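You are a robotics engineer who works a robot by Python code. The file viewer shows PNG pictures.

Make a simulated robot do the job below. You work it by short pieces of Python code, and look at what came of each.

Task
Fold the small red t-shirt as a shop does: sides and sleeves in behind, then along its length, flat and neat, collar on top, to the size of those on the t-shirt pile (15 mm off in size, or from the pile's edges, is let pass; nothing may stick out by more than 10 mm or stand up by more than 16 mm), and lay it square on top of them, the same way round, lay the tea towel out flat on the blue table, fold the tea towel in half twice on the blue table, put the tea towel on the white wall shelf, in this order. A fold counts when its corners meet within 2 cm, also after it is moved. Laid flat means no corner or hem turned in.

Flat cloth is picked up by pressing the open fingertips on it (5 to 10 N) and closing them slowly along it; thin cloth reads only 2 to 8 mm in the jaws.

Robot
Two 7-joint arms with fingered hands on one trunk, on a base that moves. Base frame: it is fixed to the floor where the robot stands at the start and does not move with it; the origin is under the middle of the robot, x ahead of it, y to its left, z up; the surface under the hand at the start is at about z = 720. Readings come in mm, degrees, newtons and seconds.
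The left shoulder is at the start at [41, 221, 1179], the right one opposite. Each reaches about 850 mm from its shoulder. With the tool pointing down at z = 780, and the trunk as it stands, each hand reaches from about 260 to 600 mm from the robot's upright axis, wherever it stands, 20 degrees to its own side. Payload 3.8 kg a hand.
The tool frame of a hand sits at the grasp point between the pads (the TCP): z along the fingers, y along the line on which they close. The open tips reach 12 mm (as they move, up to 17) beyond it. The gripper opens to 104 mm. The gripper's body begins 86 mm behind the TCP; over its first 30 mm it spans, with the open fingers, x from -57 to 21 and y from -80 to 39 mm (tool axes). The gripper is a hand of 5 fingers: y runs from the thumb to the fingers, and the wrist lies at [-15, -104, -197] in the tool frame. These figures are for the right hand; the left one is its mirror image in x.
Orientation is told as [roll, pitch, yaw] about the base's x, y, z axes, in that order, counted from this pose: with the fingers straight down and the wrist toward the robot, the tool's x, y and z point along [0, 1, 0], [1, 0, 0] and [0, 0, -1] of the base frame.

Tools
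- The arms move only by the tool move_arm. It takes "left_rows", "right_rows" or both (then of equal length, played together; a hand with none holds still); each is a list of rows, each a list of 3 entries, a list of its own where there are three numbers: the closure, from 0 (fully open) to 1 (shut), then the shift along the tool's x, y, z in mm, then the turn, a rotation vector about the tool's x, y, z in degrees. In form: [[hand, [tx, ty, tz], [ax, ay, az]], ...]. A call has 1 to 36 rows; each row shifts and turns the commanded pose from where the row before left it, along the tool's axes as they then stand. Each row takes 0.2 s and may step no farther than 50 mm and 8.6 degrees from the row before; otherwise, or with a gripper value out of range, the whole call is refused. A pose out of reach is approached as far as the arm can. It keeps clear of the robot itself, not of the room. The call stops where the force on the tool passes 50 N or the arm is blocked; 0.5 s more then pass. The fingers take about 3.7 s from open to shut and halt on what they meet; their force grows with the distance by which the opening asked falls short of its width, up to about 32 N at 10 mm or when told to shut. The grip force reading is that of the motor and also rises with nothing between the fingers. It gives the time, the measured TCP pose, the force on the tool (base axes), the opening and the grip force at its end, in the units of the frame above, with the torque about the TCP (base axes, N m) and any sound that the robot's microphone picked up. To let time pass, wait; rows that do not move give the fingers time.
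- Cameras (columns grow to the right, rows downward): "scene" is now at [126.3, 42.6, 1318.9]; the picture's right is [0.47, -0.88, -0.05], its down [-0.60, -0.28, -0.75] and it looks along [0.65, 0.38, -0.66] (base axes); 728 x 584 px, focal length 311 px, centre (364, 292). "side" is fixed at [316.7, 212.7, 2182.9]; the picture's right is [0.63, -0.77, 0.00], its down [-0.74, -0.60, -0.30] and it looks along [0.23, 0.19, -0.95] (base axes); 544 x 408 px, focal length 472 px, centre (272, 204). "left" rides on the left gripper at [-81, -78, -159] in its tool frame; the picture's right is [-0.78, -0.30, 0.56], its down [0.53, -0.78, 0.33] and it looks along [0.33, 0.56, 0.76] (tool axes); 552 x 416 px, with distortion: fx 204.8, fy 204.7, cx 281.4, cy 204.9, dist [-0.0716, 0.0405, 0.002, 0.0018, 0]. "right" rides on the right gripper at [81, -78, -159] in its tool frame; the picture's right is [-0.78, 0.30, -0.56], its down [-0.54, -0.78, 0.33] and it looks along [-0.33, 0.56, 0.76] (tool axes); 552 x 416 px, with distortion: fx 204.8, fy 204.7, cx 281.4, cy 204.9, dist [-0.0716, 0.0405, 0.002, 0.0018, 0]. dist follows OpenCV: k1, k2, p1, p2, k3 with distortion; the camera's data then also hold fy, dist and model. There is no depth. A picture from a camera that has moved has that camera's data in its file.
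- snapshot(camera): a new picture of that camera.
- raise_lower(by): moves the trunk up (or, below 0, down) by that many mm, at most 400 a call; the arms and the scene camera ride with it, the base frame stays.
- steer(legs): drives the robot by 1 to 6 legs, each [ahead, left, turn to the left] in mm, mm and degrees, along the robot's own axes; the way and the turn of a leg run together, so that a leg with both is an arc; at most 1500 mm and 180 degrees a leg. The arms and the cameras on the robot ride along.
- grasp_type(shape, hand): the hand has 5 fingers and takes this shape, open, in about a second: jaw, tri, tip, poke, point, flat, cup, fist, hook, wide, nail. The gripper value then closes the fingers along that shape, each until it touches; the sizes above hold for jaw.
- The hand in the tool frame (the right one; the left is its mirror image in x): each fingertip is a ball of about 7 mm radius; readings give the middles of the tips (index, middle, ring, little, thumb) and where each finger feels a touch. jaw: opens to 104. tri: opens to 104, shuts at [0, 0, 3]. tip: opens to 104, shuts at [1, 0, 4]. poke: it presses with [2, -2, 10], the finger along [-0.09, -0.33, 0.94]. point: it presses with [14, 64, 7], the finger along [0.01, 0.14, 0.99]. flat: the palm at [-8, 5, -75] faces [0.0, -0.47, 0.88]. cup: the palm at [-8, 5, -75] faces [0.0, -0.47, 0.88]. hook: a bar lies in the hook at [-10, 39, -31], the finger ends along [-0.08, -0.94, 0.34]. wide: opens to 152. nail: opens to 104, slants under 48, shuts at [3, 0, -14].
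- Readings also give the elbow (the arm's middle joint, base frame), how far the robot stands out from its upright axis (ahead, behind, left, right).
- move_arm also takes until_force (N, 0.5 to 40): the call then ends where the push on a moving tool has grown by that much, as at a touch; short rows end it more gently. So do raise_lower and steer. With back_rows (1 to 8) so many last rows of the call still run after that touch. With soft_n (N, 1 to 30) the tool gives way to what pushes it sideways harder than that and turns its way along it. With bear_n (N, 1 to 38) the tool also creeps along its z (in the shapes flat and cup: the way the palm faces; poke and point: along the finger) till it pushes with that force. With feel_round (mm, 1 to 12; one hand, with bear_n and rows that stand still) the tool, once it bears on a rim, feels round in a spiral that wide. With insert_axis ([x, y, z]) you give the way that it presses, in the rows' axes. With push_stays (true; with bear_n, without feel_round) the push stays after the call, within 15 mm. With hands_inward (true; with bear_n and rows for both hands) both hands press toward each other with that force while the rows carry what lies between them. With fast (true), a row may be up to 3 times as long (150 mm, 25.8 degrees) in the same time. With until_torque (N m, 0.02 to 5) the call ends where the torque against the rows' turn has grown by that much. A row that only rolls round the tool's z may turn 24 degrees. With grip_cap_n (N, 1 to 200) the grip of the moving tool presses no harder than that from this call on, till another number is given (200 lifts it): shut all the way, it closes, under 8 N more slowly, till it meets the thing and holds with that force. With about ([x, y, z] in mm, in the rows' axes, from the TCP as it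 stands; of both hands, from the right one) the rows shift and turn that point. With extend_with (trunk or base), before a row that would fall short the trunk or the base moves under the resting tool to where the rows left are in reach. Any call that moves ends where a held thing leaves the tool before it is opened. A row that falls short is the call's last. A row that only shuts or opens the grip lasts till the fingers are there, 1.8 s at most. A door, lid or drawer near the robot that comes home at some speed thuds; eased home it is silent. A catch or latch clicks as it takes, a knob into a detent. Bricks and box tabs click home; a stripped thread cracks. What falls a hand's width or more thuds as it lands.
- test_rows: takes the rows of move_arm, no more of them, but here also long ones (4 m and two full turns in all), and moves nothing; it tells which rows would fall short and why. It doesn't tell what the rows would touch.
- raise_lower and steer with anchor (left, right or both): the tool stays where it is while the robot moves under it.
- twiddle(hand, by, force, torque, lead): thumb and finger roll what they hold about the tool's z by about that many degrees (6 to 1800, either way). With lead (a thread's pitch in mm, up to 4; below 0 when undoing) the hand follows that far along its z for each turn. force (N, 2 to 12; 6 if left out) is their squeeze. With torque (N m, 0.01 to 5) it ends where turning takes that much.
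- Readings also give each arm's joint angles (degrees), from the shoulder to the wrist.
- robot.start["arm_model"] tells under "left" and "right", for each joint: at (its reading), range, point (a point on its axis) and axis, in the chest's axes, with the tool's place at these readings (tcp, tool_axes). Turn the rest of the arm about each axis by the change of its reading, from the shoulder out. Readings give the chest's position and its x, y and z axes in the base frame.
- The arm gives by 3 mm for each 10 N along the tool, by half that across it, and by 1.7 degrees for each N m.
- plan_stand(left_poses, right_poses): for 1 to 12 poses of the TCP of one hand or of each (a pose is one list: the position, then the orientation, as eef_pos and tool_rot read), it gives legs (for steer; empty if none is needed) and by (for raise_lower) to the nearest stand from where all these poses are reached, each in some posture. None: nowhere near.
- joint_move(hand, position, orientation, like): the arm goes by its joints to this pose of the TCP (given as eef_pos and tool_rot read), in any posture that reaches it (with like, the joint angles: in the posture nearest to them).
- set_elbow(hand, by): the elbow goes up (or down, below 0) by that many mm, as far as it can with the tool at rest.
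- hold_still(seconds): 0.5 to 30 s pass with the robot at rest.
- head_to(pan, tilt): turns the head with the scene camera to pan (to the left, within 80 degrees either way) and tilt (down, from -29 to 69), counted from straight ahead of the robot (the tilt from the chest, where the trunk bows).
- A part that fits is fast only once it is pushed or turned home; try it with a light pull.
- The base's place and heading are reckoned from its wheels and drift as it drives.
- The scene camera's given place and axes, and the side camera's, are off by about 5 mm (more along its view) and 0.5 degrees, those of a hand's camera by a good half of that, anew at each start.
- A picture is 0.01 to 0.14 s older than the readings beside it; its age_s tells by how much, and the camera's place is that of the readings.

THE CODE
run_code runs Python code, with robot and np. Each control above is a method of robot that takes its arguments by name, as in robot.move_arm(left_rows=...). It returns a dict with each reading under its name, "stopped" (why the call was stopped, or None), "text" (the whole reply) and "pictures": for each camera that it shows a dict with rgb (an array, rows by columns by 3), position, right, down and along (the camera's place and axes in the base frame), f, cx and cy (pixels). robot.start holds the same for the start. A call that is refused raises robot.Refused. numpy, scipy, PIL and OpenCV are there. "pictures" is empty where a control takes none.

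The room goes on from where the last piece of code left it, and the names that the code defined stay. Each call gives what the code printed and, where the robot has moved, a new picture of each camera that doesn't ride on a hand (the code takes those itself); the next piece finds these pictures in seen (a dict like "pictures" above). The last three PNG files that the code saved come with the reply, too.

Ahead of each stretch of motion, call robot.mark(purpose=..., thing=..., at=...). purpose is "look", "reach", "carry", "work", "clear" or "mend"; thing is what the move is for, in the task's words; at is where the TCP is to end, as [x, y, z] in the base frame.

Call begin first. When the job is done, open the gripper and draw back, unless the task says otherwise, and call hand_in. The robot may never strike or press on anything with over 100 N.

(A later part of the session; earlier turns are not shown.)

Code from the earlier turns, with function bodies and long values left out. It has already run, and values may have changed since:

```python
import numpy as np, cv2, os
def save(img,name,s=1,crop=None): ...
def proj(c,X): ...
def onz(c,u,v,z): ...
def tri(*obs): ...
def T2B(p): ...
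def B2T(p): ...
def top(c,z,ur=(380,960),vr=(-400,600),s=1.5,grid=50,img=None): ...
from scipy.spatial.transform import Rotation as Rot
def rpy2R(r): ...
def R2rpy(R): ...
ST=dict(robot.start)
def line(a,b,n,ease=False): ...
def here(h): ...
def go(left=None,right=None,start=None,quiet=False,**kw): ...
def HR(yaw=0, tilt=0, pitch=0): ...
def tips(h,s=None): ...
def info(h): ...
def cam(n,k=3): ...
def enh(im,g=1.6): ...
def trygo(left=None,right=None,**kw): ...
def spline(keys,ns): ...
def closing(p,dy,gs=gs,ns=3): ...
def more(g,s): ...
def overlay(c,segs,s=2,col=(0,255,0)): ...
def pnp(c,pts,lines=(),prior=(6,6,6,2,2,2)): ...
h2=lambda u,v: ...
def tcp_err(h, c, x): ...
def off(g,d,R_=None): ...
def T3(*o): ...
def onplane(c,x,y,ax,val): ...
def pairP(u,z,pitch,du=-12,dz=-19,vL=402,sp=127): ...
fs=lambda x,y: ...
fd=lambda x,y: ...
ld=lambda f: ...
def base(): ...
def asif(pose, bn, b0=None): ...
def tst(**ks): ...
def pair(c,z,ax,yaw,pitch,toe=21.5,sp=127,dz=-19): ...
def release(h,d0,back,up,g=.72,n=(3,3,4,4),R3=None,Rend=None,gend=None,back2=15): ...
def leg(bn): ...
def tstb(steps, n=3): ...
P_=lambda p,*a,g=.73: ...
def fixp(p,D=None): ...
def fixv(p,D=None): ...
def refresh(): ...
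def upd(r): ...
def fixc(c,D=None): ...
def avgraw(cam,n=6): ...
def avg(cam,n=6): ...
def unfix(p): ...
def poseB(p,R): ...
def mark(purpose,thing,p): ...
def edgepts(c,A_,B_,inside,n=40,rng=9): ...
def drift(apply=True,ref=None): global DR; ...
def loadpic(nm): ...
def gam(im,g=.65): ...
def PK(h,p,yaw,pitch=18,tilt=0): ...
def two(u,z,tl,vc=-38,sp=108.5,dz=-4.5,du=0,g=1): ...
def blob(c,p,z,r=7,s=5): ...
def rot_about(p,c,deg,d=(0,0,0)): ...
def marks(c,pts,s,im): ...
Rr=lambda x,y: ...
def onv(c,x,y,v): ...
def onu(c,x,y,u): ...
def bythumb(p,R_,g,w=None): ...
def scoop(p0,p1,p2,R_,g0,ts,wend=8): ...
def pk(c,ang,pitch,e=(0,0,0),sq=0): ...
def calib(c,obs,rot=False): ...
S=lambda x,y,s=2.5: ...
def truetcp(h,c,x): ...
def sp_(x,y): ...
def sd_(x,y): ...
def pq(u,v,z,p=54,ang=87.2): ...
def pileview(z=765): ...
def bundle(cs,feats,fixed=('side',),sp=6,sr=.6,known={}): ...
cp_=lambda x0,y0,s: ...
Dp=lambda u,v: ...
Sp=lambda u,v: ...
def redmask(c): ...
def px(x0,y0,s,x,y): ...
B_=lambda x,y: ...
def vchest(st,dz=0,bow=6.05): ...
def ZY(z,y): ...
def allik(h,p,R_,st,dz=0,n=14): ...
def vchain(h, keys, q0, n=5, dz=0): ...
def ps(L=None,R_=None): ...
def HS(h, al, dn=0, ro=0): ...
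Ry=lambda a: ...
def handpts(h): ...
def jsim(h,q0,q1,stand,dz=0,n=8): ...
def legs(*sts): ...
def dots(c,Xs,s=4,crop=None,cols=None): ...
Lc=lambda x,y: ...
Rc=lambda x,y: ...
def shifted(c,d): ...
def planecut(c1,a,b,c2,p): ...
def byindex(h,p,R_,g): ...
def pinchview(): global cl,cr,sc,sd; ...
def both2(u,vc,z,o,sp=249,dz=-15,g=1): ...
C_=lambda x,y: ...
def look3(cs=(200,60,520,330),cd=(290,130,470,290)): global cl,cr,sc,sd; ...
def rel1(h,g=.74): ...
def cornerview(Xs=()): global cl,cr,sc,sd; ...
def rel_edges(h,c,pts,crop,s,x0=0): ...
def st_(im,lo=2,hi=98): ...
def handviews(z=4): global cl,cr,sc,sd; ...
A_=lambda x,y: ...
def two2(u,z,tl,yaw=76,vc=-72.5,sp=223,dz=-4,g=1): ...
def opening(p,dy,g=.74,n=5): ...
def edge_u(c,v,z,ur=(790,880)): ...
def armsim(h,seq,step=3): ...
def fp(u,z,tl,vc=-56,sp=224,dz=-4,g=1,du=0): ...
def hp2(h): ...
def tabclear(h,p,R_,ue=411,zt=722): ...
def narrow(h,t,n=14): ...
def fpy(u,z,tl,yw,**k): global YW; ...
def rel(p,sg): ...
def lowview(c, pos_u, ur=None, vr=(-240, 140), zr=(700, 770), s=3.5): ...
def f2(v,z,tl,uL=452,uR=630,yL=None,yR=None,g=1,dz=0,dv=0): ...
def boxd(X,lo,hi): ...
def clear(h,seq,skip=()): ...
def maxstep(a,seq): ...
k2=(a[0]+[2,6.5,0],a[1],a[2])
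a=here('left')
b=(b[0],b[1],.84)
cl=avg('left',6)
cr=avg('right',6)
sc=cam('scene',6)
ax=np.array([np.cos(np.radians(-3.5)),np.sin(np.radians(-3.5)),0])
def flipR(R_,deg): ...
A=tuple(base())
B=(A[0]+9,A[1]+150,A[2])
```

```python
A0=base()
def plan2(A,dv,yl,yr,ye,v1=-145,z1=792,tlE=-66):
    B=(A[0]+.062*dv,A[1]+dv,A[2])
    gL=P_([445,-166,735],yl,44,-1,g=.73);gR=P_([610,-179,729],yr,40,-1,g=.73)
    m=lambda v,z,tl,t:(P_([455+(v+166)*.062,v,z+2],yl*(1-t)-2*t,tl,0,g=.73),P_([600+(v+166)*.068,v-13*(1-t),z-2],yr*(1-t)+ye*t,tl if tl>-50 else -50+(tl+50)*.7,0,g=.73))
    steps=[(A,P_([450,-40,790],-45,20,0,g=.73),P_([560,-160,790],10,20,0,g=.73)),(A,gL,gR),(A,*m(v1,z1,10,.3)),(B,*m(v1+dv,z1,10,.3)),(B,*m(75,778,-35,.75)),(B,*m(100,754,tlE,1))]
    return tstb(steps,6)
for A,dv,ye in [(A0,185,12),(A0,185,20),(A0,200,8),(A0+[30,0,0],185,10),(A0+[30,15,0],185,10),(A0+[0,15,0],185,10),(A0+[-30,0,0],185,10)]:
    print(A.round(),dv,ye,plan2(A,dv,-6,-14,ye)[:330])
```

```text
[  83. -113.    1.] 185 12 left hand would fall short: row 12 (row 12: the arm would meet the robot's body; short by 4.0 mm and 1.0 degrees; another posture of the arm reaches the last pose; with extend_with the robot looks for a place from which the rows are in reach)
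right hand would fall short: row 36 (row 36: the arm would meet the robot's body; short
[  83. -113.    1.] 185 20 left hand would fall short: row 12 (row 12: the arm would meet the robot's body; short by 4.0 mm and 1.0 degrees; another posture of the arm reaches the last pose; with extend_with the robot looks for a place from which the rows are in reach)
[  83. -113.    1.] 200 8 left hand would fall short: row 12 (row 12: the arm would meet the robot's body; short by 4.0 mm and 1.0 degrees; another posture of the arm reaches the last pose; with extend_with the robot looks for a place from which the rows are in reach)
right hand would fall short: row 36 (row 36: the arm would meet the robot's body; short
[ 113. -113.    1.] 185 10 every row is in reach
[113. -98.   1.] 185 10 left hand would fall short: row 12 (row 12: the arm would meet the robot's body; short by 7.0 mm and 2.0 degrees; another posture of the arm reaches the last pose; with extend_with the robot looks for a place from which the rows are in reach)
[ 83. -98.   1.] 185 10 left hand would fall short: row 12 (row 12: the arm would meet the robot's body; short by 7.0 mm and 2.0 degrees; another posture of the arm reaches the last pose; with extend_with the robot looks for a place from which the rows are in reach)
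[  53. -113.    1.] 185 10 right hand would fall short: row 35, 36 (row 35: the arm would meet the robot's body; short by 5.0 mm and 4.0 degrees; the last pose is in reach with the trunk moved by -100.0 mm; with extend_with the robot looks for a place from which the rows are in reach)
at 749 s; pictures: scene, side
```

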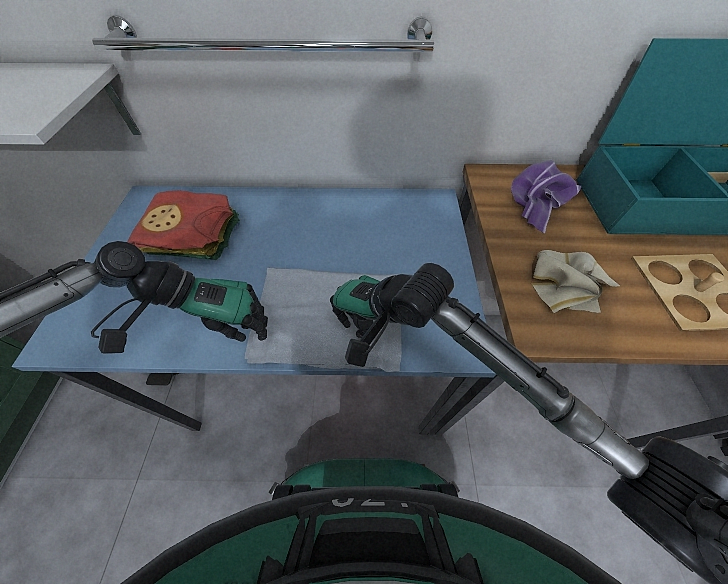

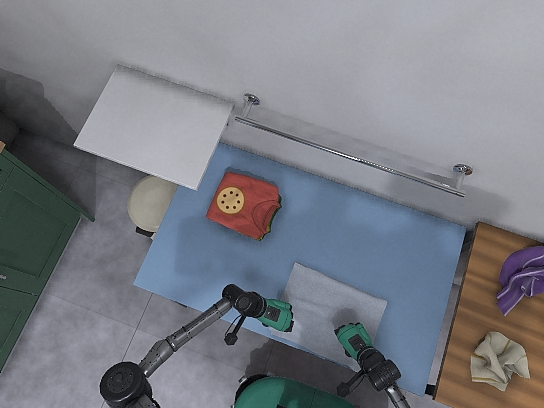

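```python
mark('reach','tea towel: right edge',[445,-166,735])
A=(120,-122,A0[2])
print(plan2(np.array(A),185,-6,-14,10)[:300])
r=upd(robot.steer(legs=[leg(A)]));print(r['stopped']);drift();print(base())
a=here('left');b=here('right')
pL=P_([445,-170,748],-6,44,-1,g=.73);pR=P_([608,-184,744],-14,38,-1,g=.73)
L=spline([a,P_([452,-45,795],-45,22,2,g=.73),pL],[9,8]);R_=spline([b,P_([585,-160,785],12,20,0,g=.73),pR],[8,9])
print(maxstep(a,L),maxstep(b,R_),clear('left',L),clear('right',R_))
r=trygo(L,R_)
cl=avg('left',6);cr=avg('right',6);sc=cam('scene',6);sd=cam('side',6)
save(enh(cl['rgb']),'a.png',4,(180,90,470,360))
save(enh(cr['rgb']),'c.png',4,(80,90,370,360))
save(np.hstack([enh(top(c,724,(380,680),(-260,-60),3.5,20),1.2) for c in (sc,sd)]),'b.png')
```

```text
every row is in reach
None
drift [-7.25 -3.23 -0.63] n 91 mad 1.86
[ 1.20831161e+02 -1.20839813e+02 -3.33736504e-02]
(np.float64(20.6), np.float64(5.7)) (np.float64(15.5), np.float64(5.3)) {'wood': (25, 16, 12), 'table': (15, 16, 0)} {'wood': (44, 16, 10), 'table': (7, 16, 5)}
t 754.5 stopped None
  left T [ 445.5 -168.9  748.8] rpyT [43.4  1.1 -7.4] F [0.4 0.4 0.1] w 25.0 gf 0.1 q [  20.   -8.  -74.   83.  -42. -108.   40.] elb [233.  35. 907.]
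  right T [ 608.1 -184.7  743.7] rpyT [ 38.2   0.9 -14.1] F [-0.2  0.6  0.6] w 27.7 gf 0.1 q [  1.  13. -17. 103.  17. -44.  45.] elb [ 164. -396.  895.]
at 755 s; pictures: scene, side, a.png, c.png, b.png
```

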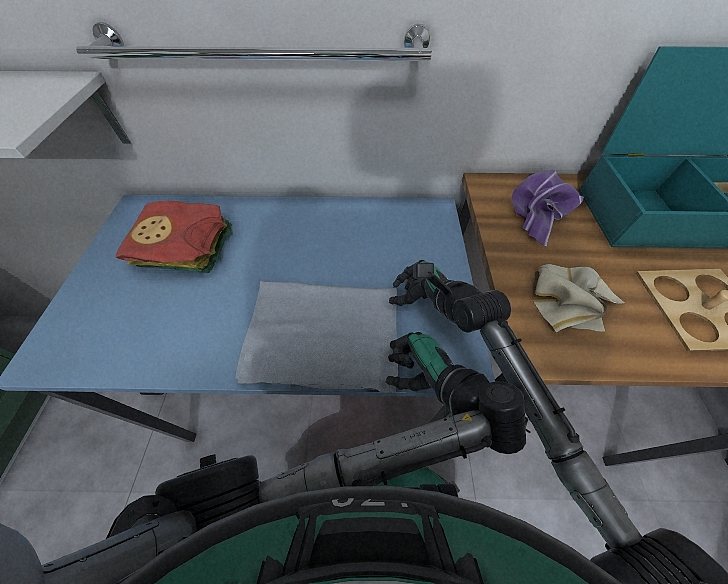

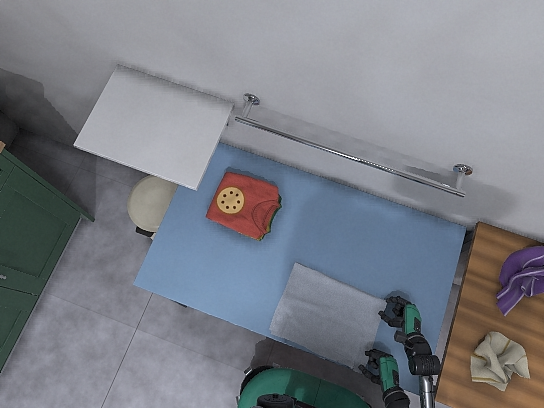

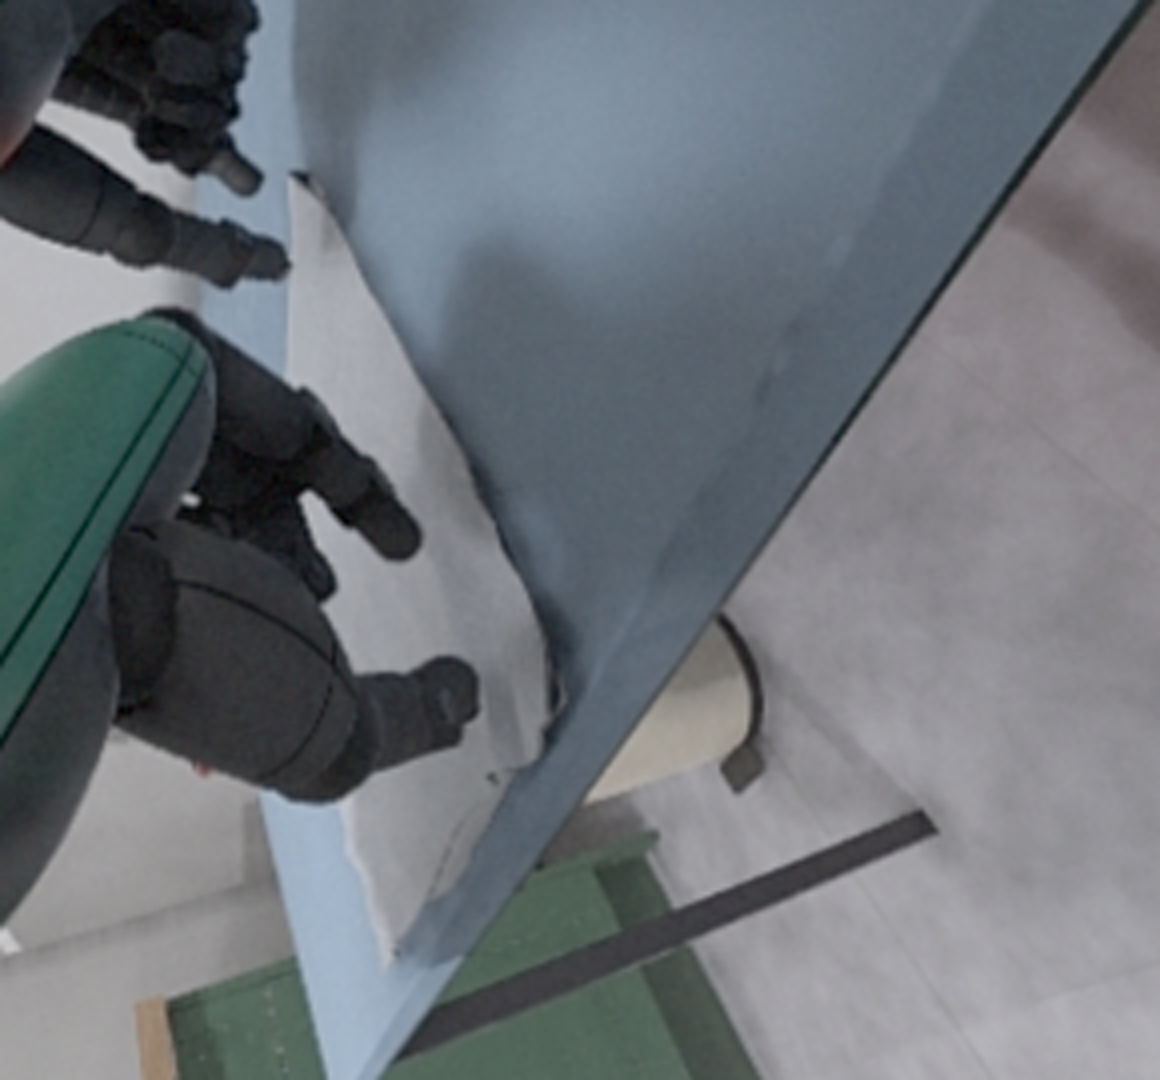

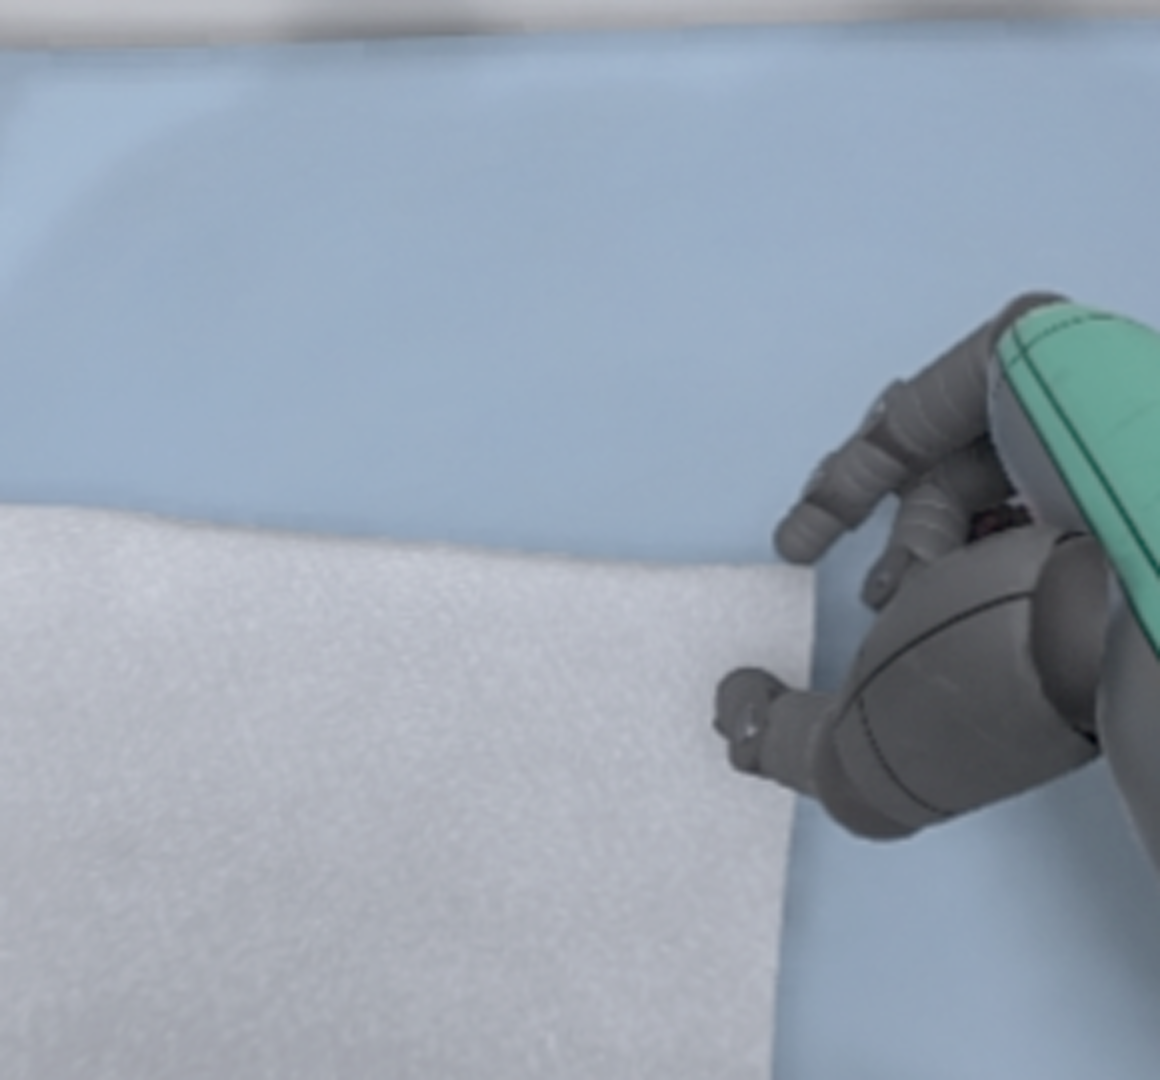

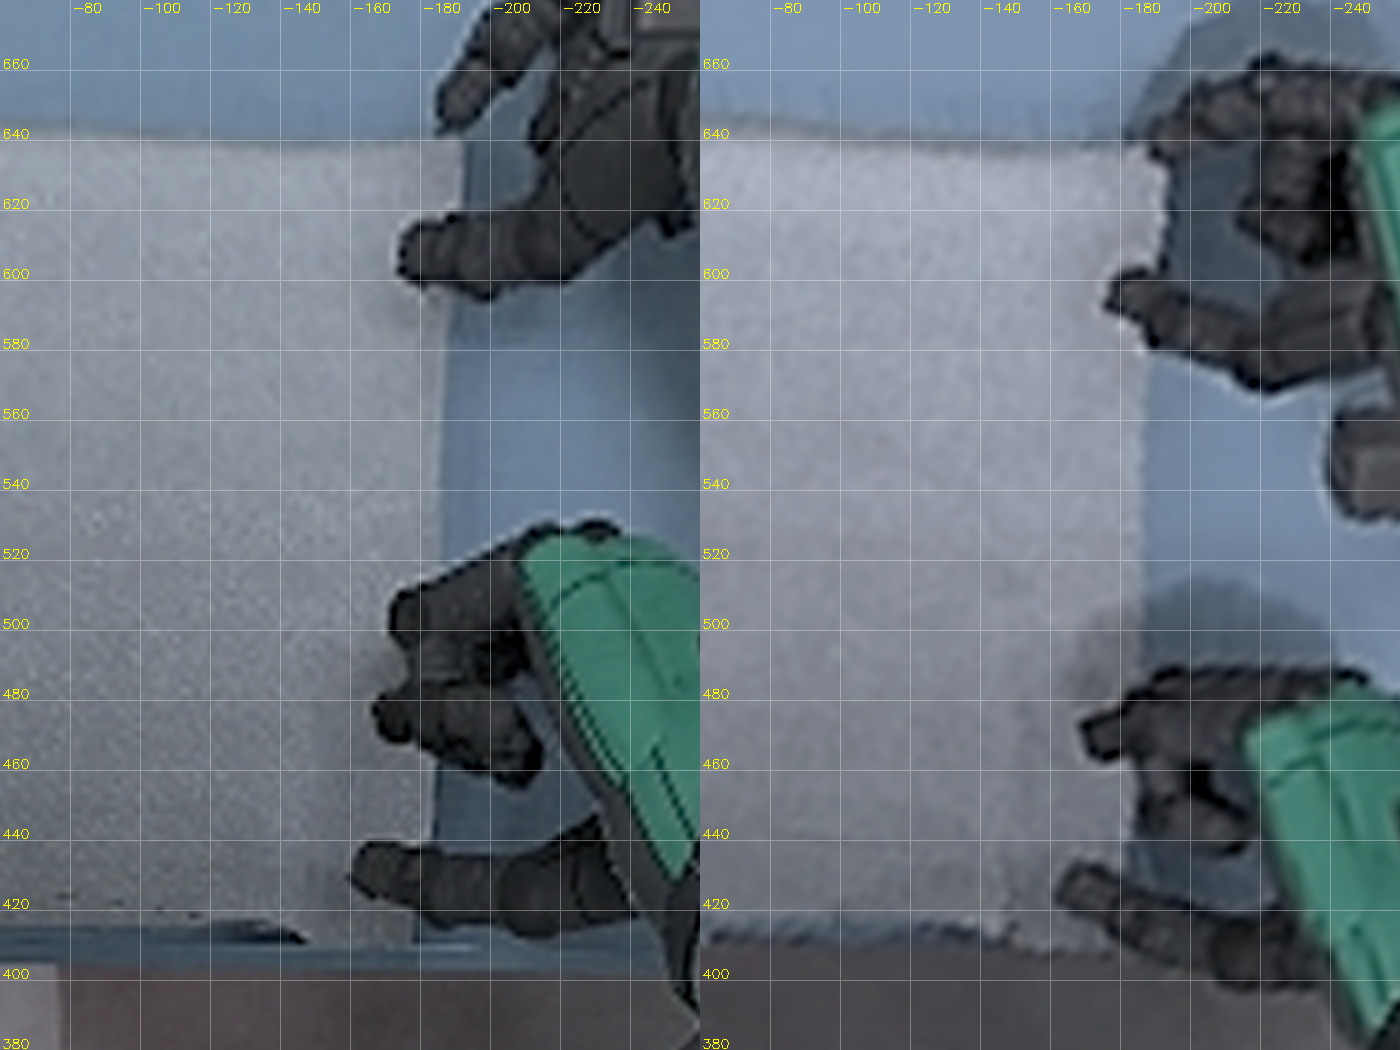

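```python
f=lambda x,y:px(180,90,4,x,y)
for n,p in [('a',(565,700)),('b',(530,770)),('c',(548,730)),('far',(292,175))]:
    print(n,[B2T(onz(cl,*f(*p),z)).round(1) for z in (722,727,732)])
print(tips('left')[[0,4]].round(1),tips('right')[[0,4]].round(1))
cl=avg('left',12);save(enh(cl['rgb']),'a.png',14,(280,215,345,300))
def tp(c,u,v): return (c,*proj(c,T2B([u,v,724.])))
for n,p,q_ in [('Lth',(432,-167),(426,-169)),('Lix',(475,-172),(469,-175)),('Rth',(607,-180),(596,-182)),('Rix',(650,-191),(640,-194))]:
    X,e=tri(tp(sc,*p),tp(sd,*q_));print(n,B2T(X).round(1),e)
```

```text
a [array([ 418.7, -163.2,  722. ]), array([ 414.7, -172.4,  727. ]), array([ 410.7, -181.6,  732. ])]
b [array([ 417.9, -128.7,  722. ]), array([ 413.9, -139.8,  727. ]), array([ 410., -151.,  732.])]
c [array([ 418.9, -148.4,  722. ]), array([ 414.9, -158.5,  727. ]), array([ 410.9, -168.5,  732. ])]
far [array([ 678.7, -165.1,  722. ]), array([ 660. , -174.2,  727. ]), array([ 641.4, -183.3,  732. ])]
[[ 467.  -168.6  746. ]
 [ 425.  -164.5  747.4]] [[ 629.1 -187.6  739.7]
 [ 587.6 -178.1  741.2]]
Lth [ 425.2 -165.3  744.8] [0.0, 0.0]
Lix [ 467.5 -170.8  743.1] [0.6, 0.6]
Rth [ 592.4 -177.6  747.1] [0.0, 0.0]
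Rix [ 636.2 -189.3  743.8] [0.8, 0.8]
at 755 s; pictures: a.png
```

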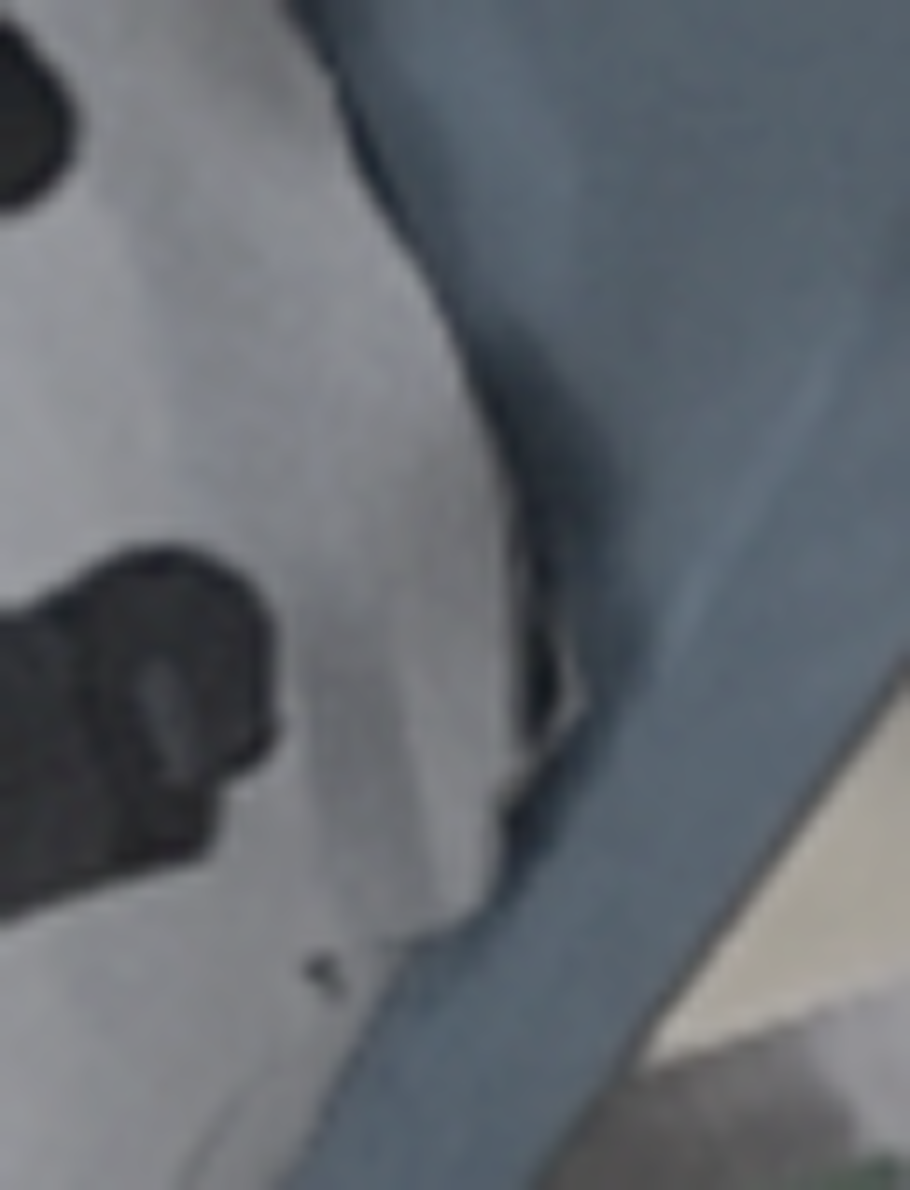

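```python
info('left');info('right');M0={h:np.array(ST[h+'_moment']) for h in ('left','right')};F0={h:np.array(ST[h+'_force']) for h in ('left','right')}
def share(h):
    R=rpy2R(ST[h+'_tool_rot']);F=R.T@(np.array(ST[h+'_force'])-F0[h]);M=R.T@(np.array(ST[h+'_moment'])-M0[h])*1000
    print(h,'F',F.round(1),'y of contact',round((M[0]*F[2]-M[2]*F[0])/(F[2]**2+F[0]**2),1))
a=here('left');b=here('right')
qL=P_([446,-165,735],-7,43,0,g=.73);qR=P_([601,-178,730],-10,38,0,g=.73)
trygo(spline([a,off(qL,[0,0,5]),qL],[2,2]),spline([b,off(qR,[0,0,6]),qR],[2,2]),quiet=True)
a=here('left');b=here('right')
go([a]*4,[b]*4,bear_n=6);info('left');info('right');share('left');share('right')
cl=avg('left',4);cr=avg('right',4);sc=cam('scene',4)
save(np.hstack([enh(cl['rgb'][130:320,220:380]),enh(cr['rgb'][130:320,190:350])]),'a.png',4.5)
save(enh(top(sc,724,(380,680),(-260,-60),3.5,20),1.2),'b.png')
```

```text
left Ftool [0.4 0.3 0.2] Mtool [ 0.049 -0.09   0.035] tips [[0.6, 21.3, 3.9], [0.0, -20.9, 2.5]] tipz [746.  747.4] touch None
  right Ftool [ 0.8 -0.4 -0.1] Mtool [-0.028 -0.117  0.069] tips [[-0.5, 21.2, 4.3], [-0.7, -21.4, 3.1]] tipz [739.7 741.2] touch None
t 756.9 stopped None
  left T [ 446.4 -161.9  733. ] rpyT [42.6  0.  -7. ] F [ 0.3 -0.5  5.9] w 28.5 gf 0.1 q [  24.   -5.  -78.   82.  -36. -109.   46.] elb [251.  49. 910.]
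  right T [ 602.  -172.   724.8] rpyT [ 38.    0.3 -10. ] F [-0.  -0.3  3.2] w 28.9 gf 0.1 q [  2.  14. -20.  99.  21. -41.  41.] elb [ 170. -401.  897.]
  left Ftool [ 3.6  0.4 -4.7] Mtool [ 0.07  -0.114  0.051] tips [[0.6, 21.3, 3.9], [0.7, -22.0, 3.4]] tipz [730.5 731. ] touch None
  right Ftool [ 1.7  0.  -2.7] Mtool [-0.043 -0.082  0.043] tips [[-0.5, 21.2, 4.3], [0.2, -22.5, 3.0]] tipz [721.  722.7] touch None
left F [ 3.2  0.1 -4.9] y of contact -4.4
right F [ 0.9  0.4 -2.6] y of contact 11.3
at 757 s; pictures: scene, side, a.png, b.png
```

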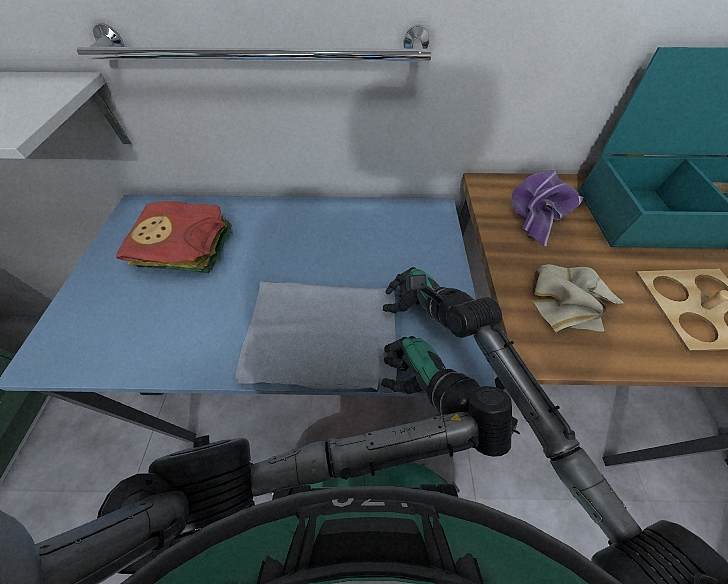

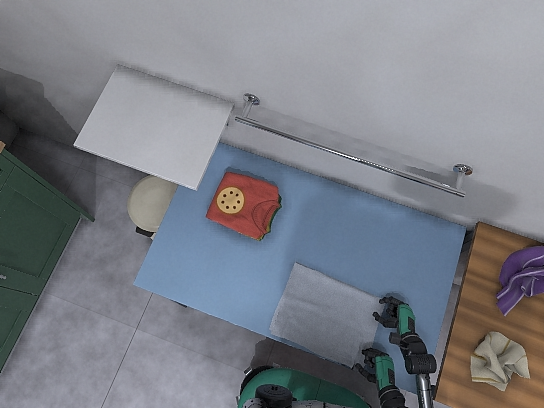

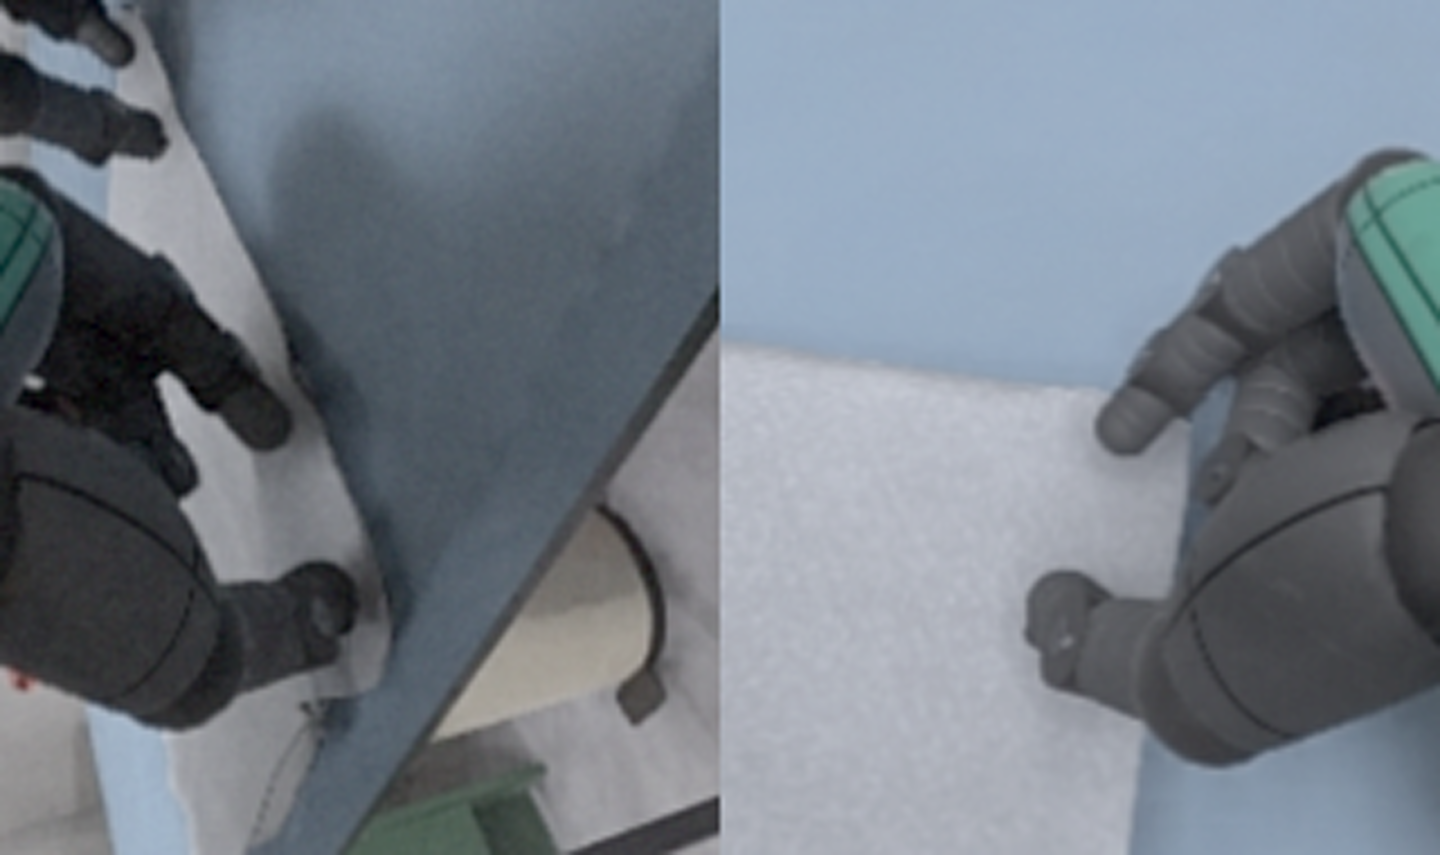

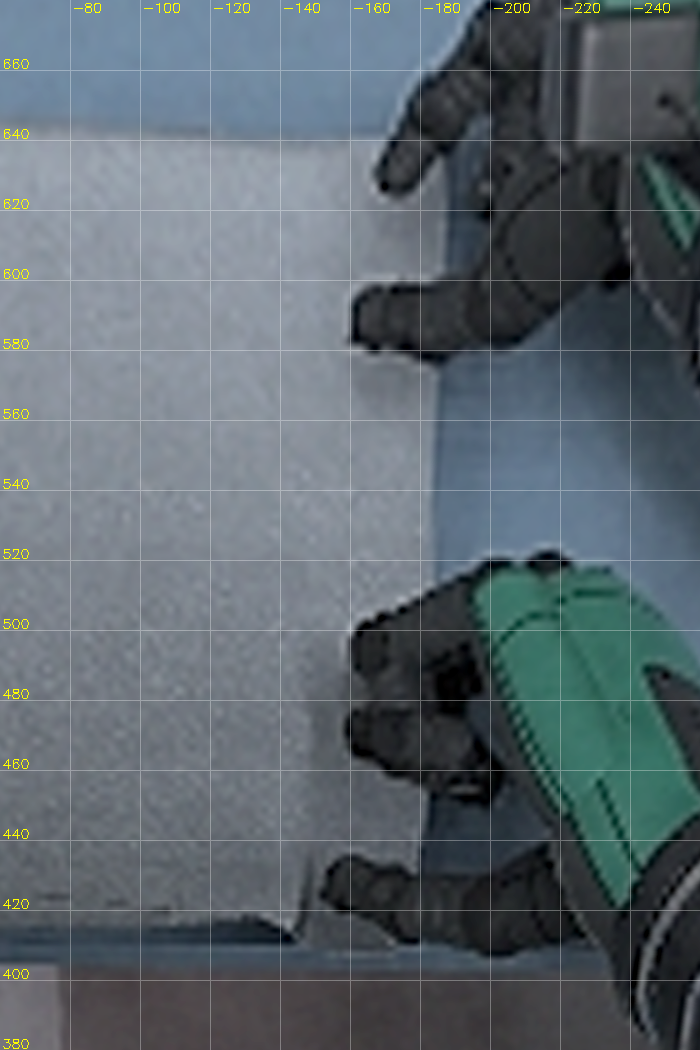

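```python
A=base();a=here('left');b=here('right')
def m2(v,z,tl,t,uL=459,uR=590,ye=14,pl=0,pr=0,g=1,tlR=None):
    RL=HR(-7*(1-t)-3*t,tl+4*(1-t),0)@Rot.from_euler('x',pl,degrees=True).as_matrix()
    tr=tlR if tlR is not None else (tl if tl>-50 else -50+(tl+50)*.7)
    RR=HR(-10*(1-t)+ye*t,tr,0)@Rot.from_euler('x',pr,degrees=True).as_matrix()
    return (np.array([uL+(v+163)*.062,v,z+3]),RL,g),(np.array([uR+(v+163)*.066,v-7,z-3]),RR,g)
print(R2rpy(m2(0,800,0,0,pl=10)[0][1]),R2rpy(HR(0,0,10)))
for dv,ye,uL,uR in [(185,14,460,589),(185,20,460,589),(185,14,457,592)]:
    B=(A[0]+.062*dv,A[1]+dv,A[2]);k=dict(uL=uL,uR=uR,ye=ye)
    steps=[(A,*m2(-163,730,39,0,**k)),(A,*m2(-145,792,10,.3,**k)),(B,*m2(-145+dv,792,10,.3,**k)),(B,*m2(75,778,-35,.75,**k)),(B,*m2(100,754,-66,1,**k))]
    print(dv,ye,uL,uR,tstb(steps,7)[:500])
```

```text
[ 4.0615015   9.97539104 -6.2953004 ] [  0. -10.   0.]
185 14 460 589 every row is in reach
185 20 460 589 every row is in reach
185 14 457 592 every row is in reach
at 757 s; pictures: scene, side
```

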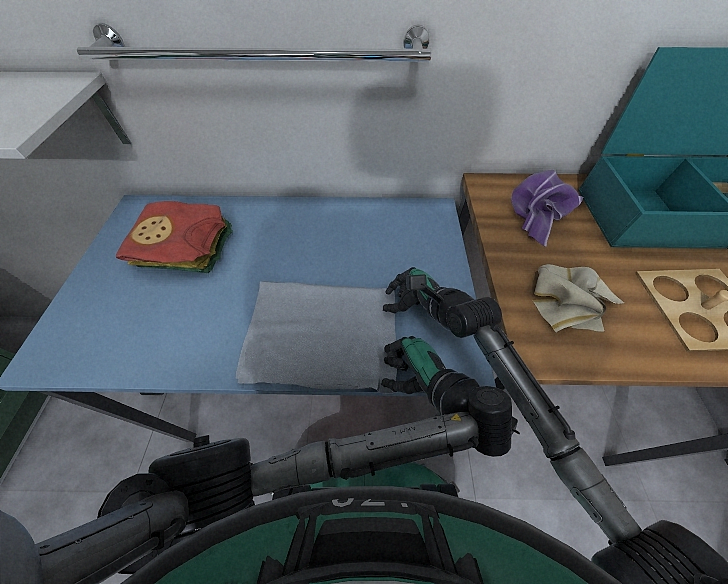

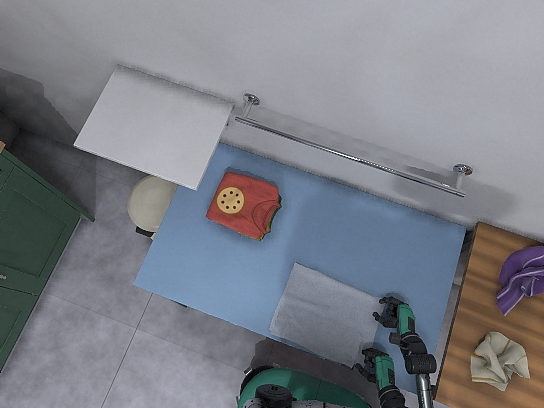

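```python
mark('work','tea towel: second fold',[476,100,757])
a=here('left');b=here('right')
a2=off(a,[0,0,-0.8]);b2=off(b,[0,-1,-1.8])
g9=[.76,.795,.83,.865,.90,.935,.97,1]
go([a2,a2]+closing(a2,13,gs=g9),[b2,b2]+closing(b2,-13,gs=g9),bear_n=5.5);info('left');info('right');share('left');share('right')
cl=avg('left',4);cr=avg('right',4);sc=cam('scene',4)
save(np.hstack([enh(cl['rgb'][130:320,220:380]),enh(cr['rgb'][130:320,190:350])]),'a.png',4.5)
save(enh(top(sc,724,(380,680),(-260,140),3,20),1.2),'b.png')
```

```text
t 759.7 stopped None
  left T [ 457.9 -163.2  732.7] rpyT [42.7  0.  -6.9] F [-1.6  0.5  8.2] w 8.2 gf 32.1 q [  24.   -6.  -77.   81.  -35. -108.   46.] elb [256.  45. 913.]
  right T [ 591.  -169.2  722.6] rpyT [ 38.1   0.1 -10.1] F [ 1.3 -0.2  7.8] w 7.0 gf 32.2 q [  0.  14. -20. 101.  20. -40.  41.] elb [ 160. -401.  896.]
  left Ftool [ 5.8 -1.7 -5.8] Mtool [ 0.009 -0.061 -0.005] tips [[-1.2, 9.3, 3.0], [-0.8, -4.6, 0.2]] tipz [729.7 732. ] touch [[-3.6, 11.5, 12.1], None, None, None, None]
  right Ftool [ 4.8  1.3 -6.1] Mtool [-0.023 -0.114  0.109] tips [[2.9, 6.4, 2.1], [2.6, -7.0, 0.6]] tipz [722.7 723.7] touch [None, None, None, None, [-4.1, -9.4, 10.3]]
left F [ 5.4 -2.  -6.1] y of contact 7.1
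right F [ 4.   1.6 -6. ] y of contact -2.4
at 760 s; pictures: scene, side, a.png, b.png
```

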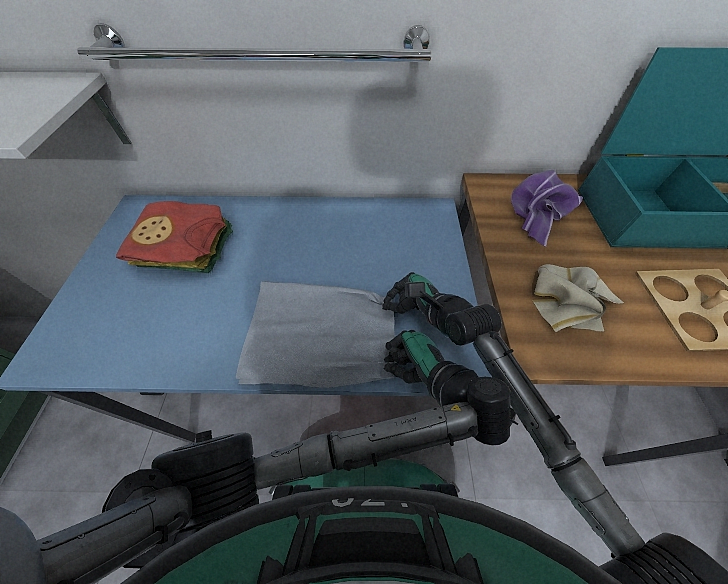

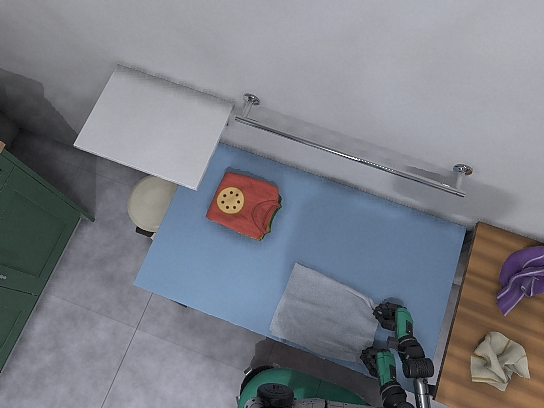

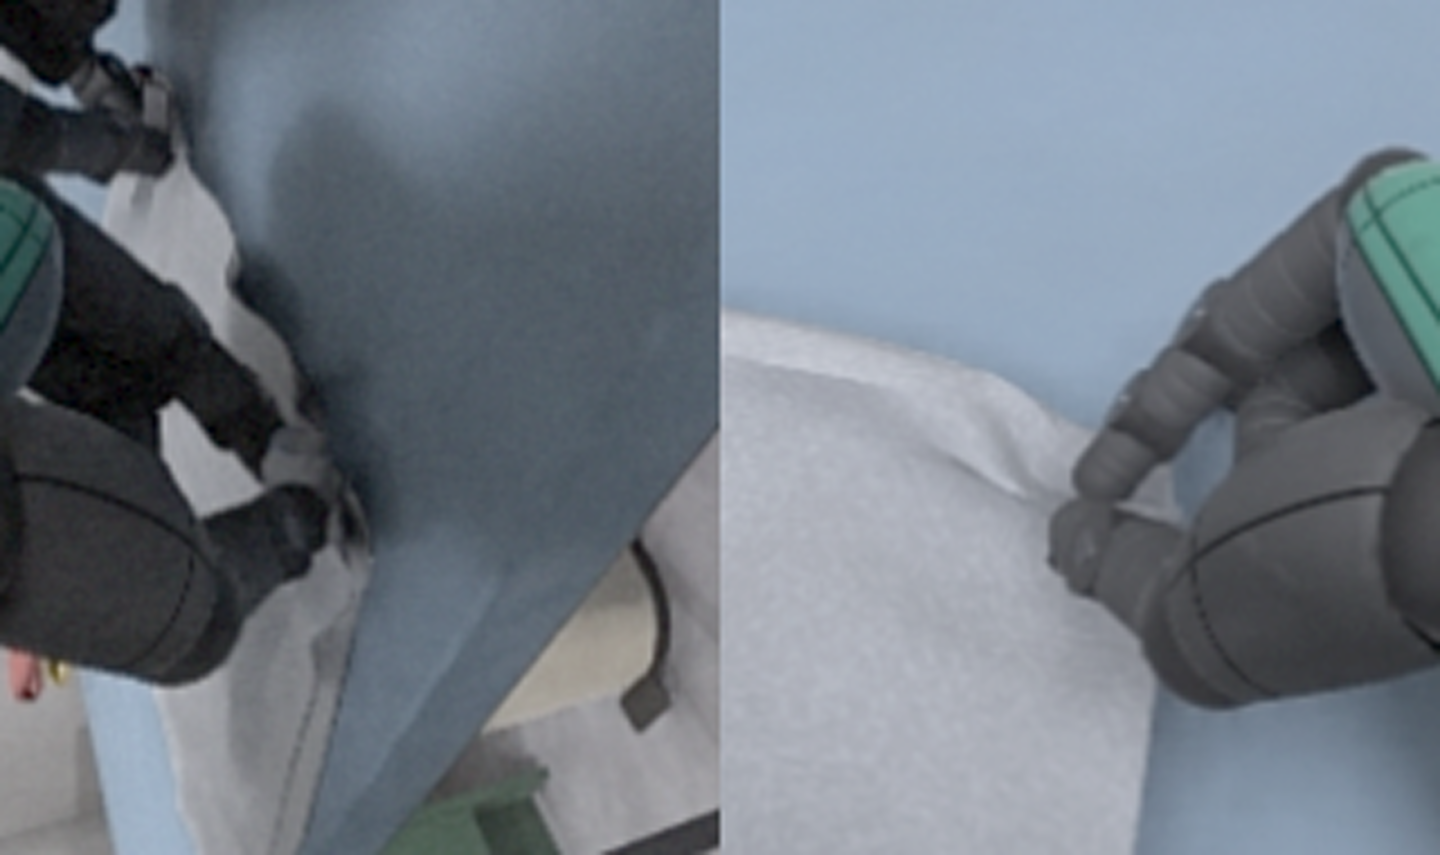

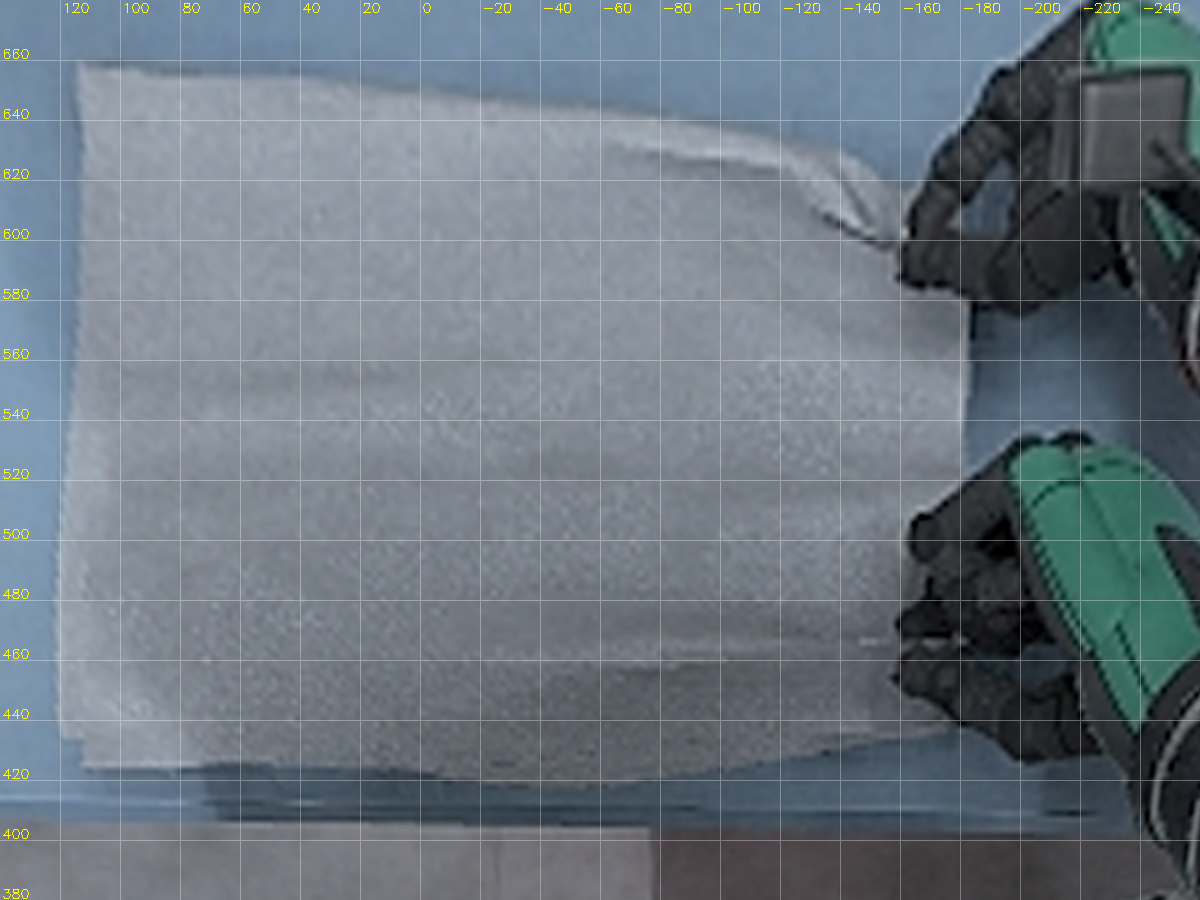

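```python
def m2(v,z,tl,t,uL=457,uR=592,ye=14,g=1,tlR=None,dv=6,dz=8,yl=-3):
    RL=HR(-7*(1-t)+yl*t,tl+4*(1-t),0)
    tr=tlR if tlR is not None else (tl if tl>-50 else -50+(tl+50)*.7)
    RR=HR(-10*(1-t)+ye*t,tr,0)
    return (np.array([uL+(v+163)*.062,v,z+dz/2]),RL,g),(np.array([uR+(v+163)*.066,v-dv,z-dz/2]),RR,g)
a=here('left');b=here('right')
k1=m2(-162,738,38,0,uL=457.5,uR=591,dz=9);k2=m2(-157,760,30,.08)
r=trygo(spline([a,k1[0],k2[0]],[3,3]),spline([b,k1[1],k2[1]],[3,3]))
cl=avg('left',6);cr=avg('right',4);sc=cam('scene',4)
save(enh(cl['rgb']),'a.png',5,(200,100,420,360))
save(enh(top(sc,724,(380,680),(-260,140),3,20),1.2),'b.png')
```

```text
t 761.6 stopped None
  left T [ 458.5 -155.2  761.5] rpyT [34.1  0.3 -6.6] F [0.5 0.3 0. ] w 4.7 gf 13.9 q [  25.    0.  -74.   95.  -31. -109.   45.] elb [258.  76. 908.]
  right T [ 590.9 -162.5  751.9] rpyT [29.9  0.1 -7.7] F [-0.5  0.5  0.5] w 2.7 gf 15.1 q [  3.  13. -22. 107.  12. -53.  43.] elb [ 173. -392.  894.]
at 762 s; pictures: scene, side, a.png, b.png
```

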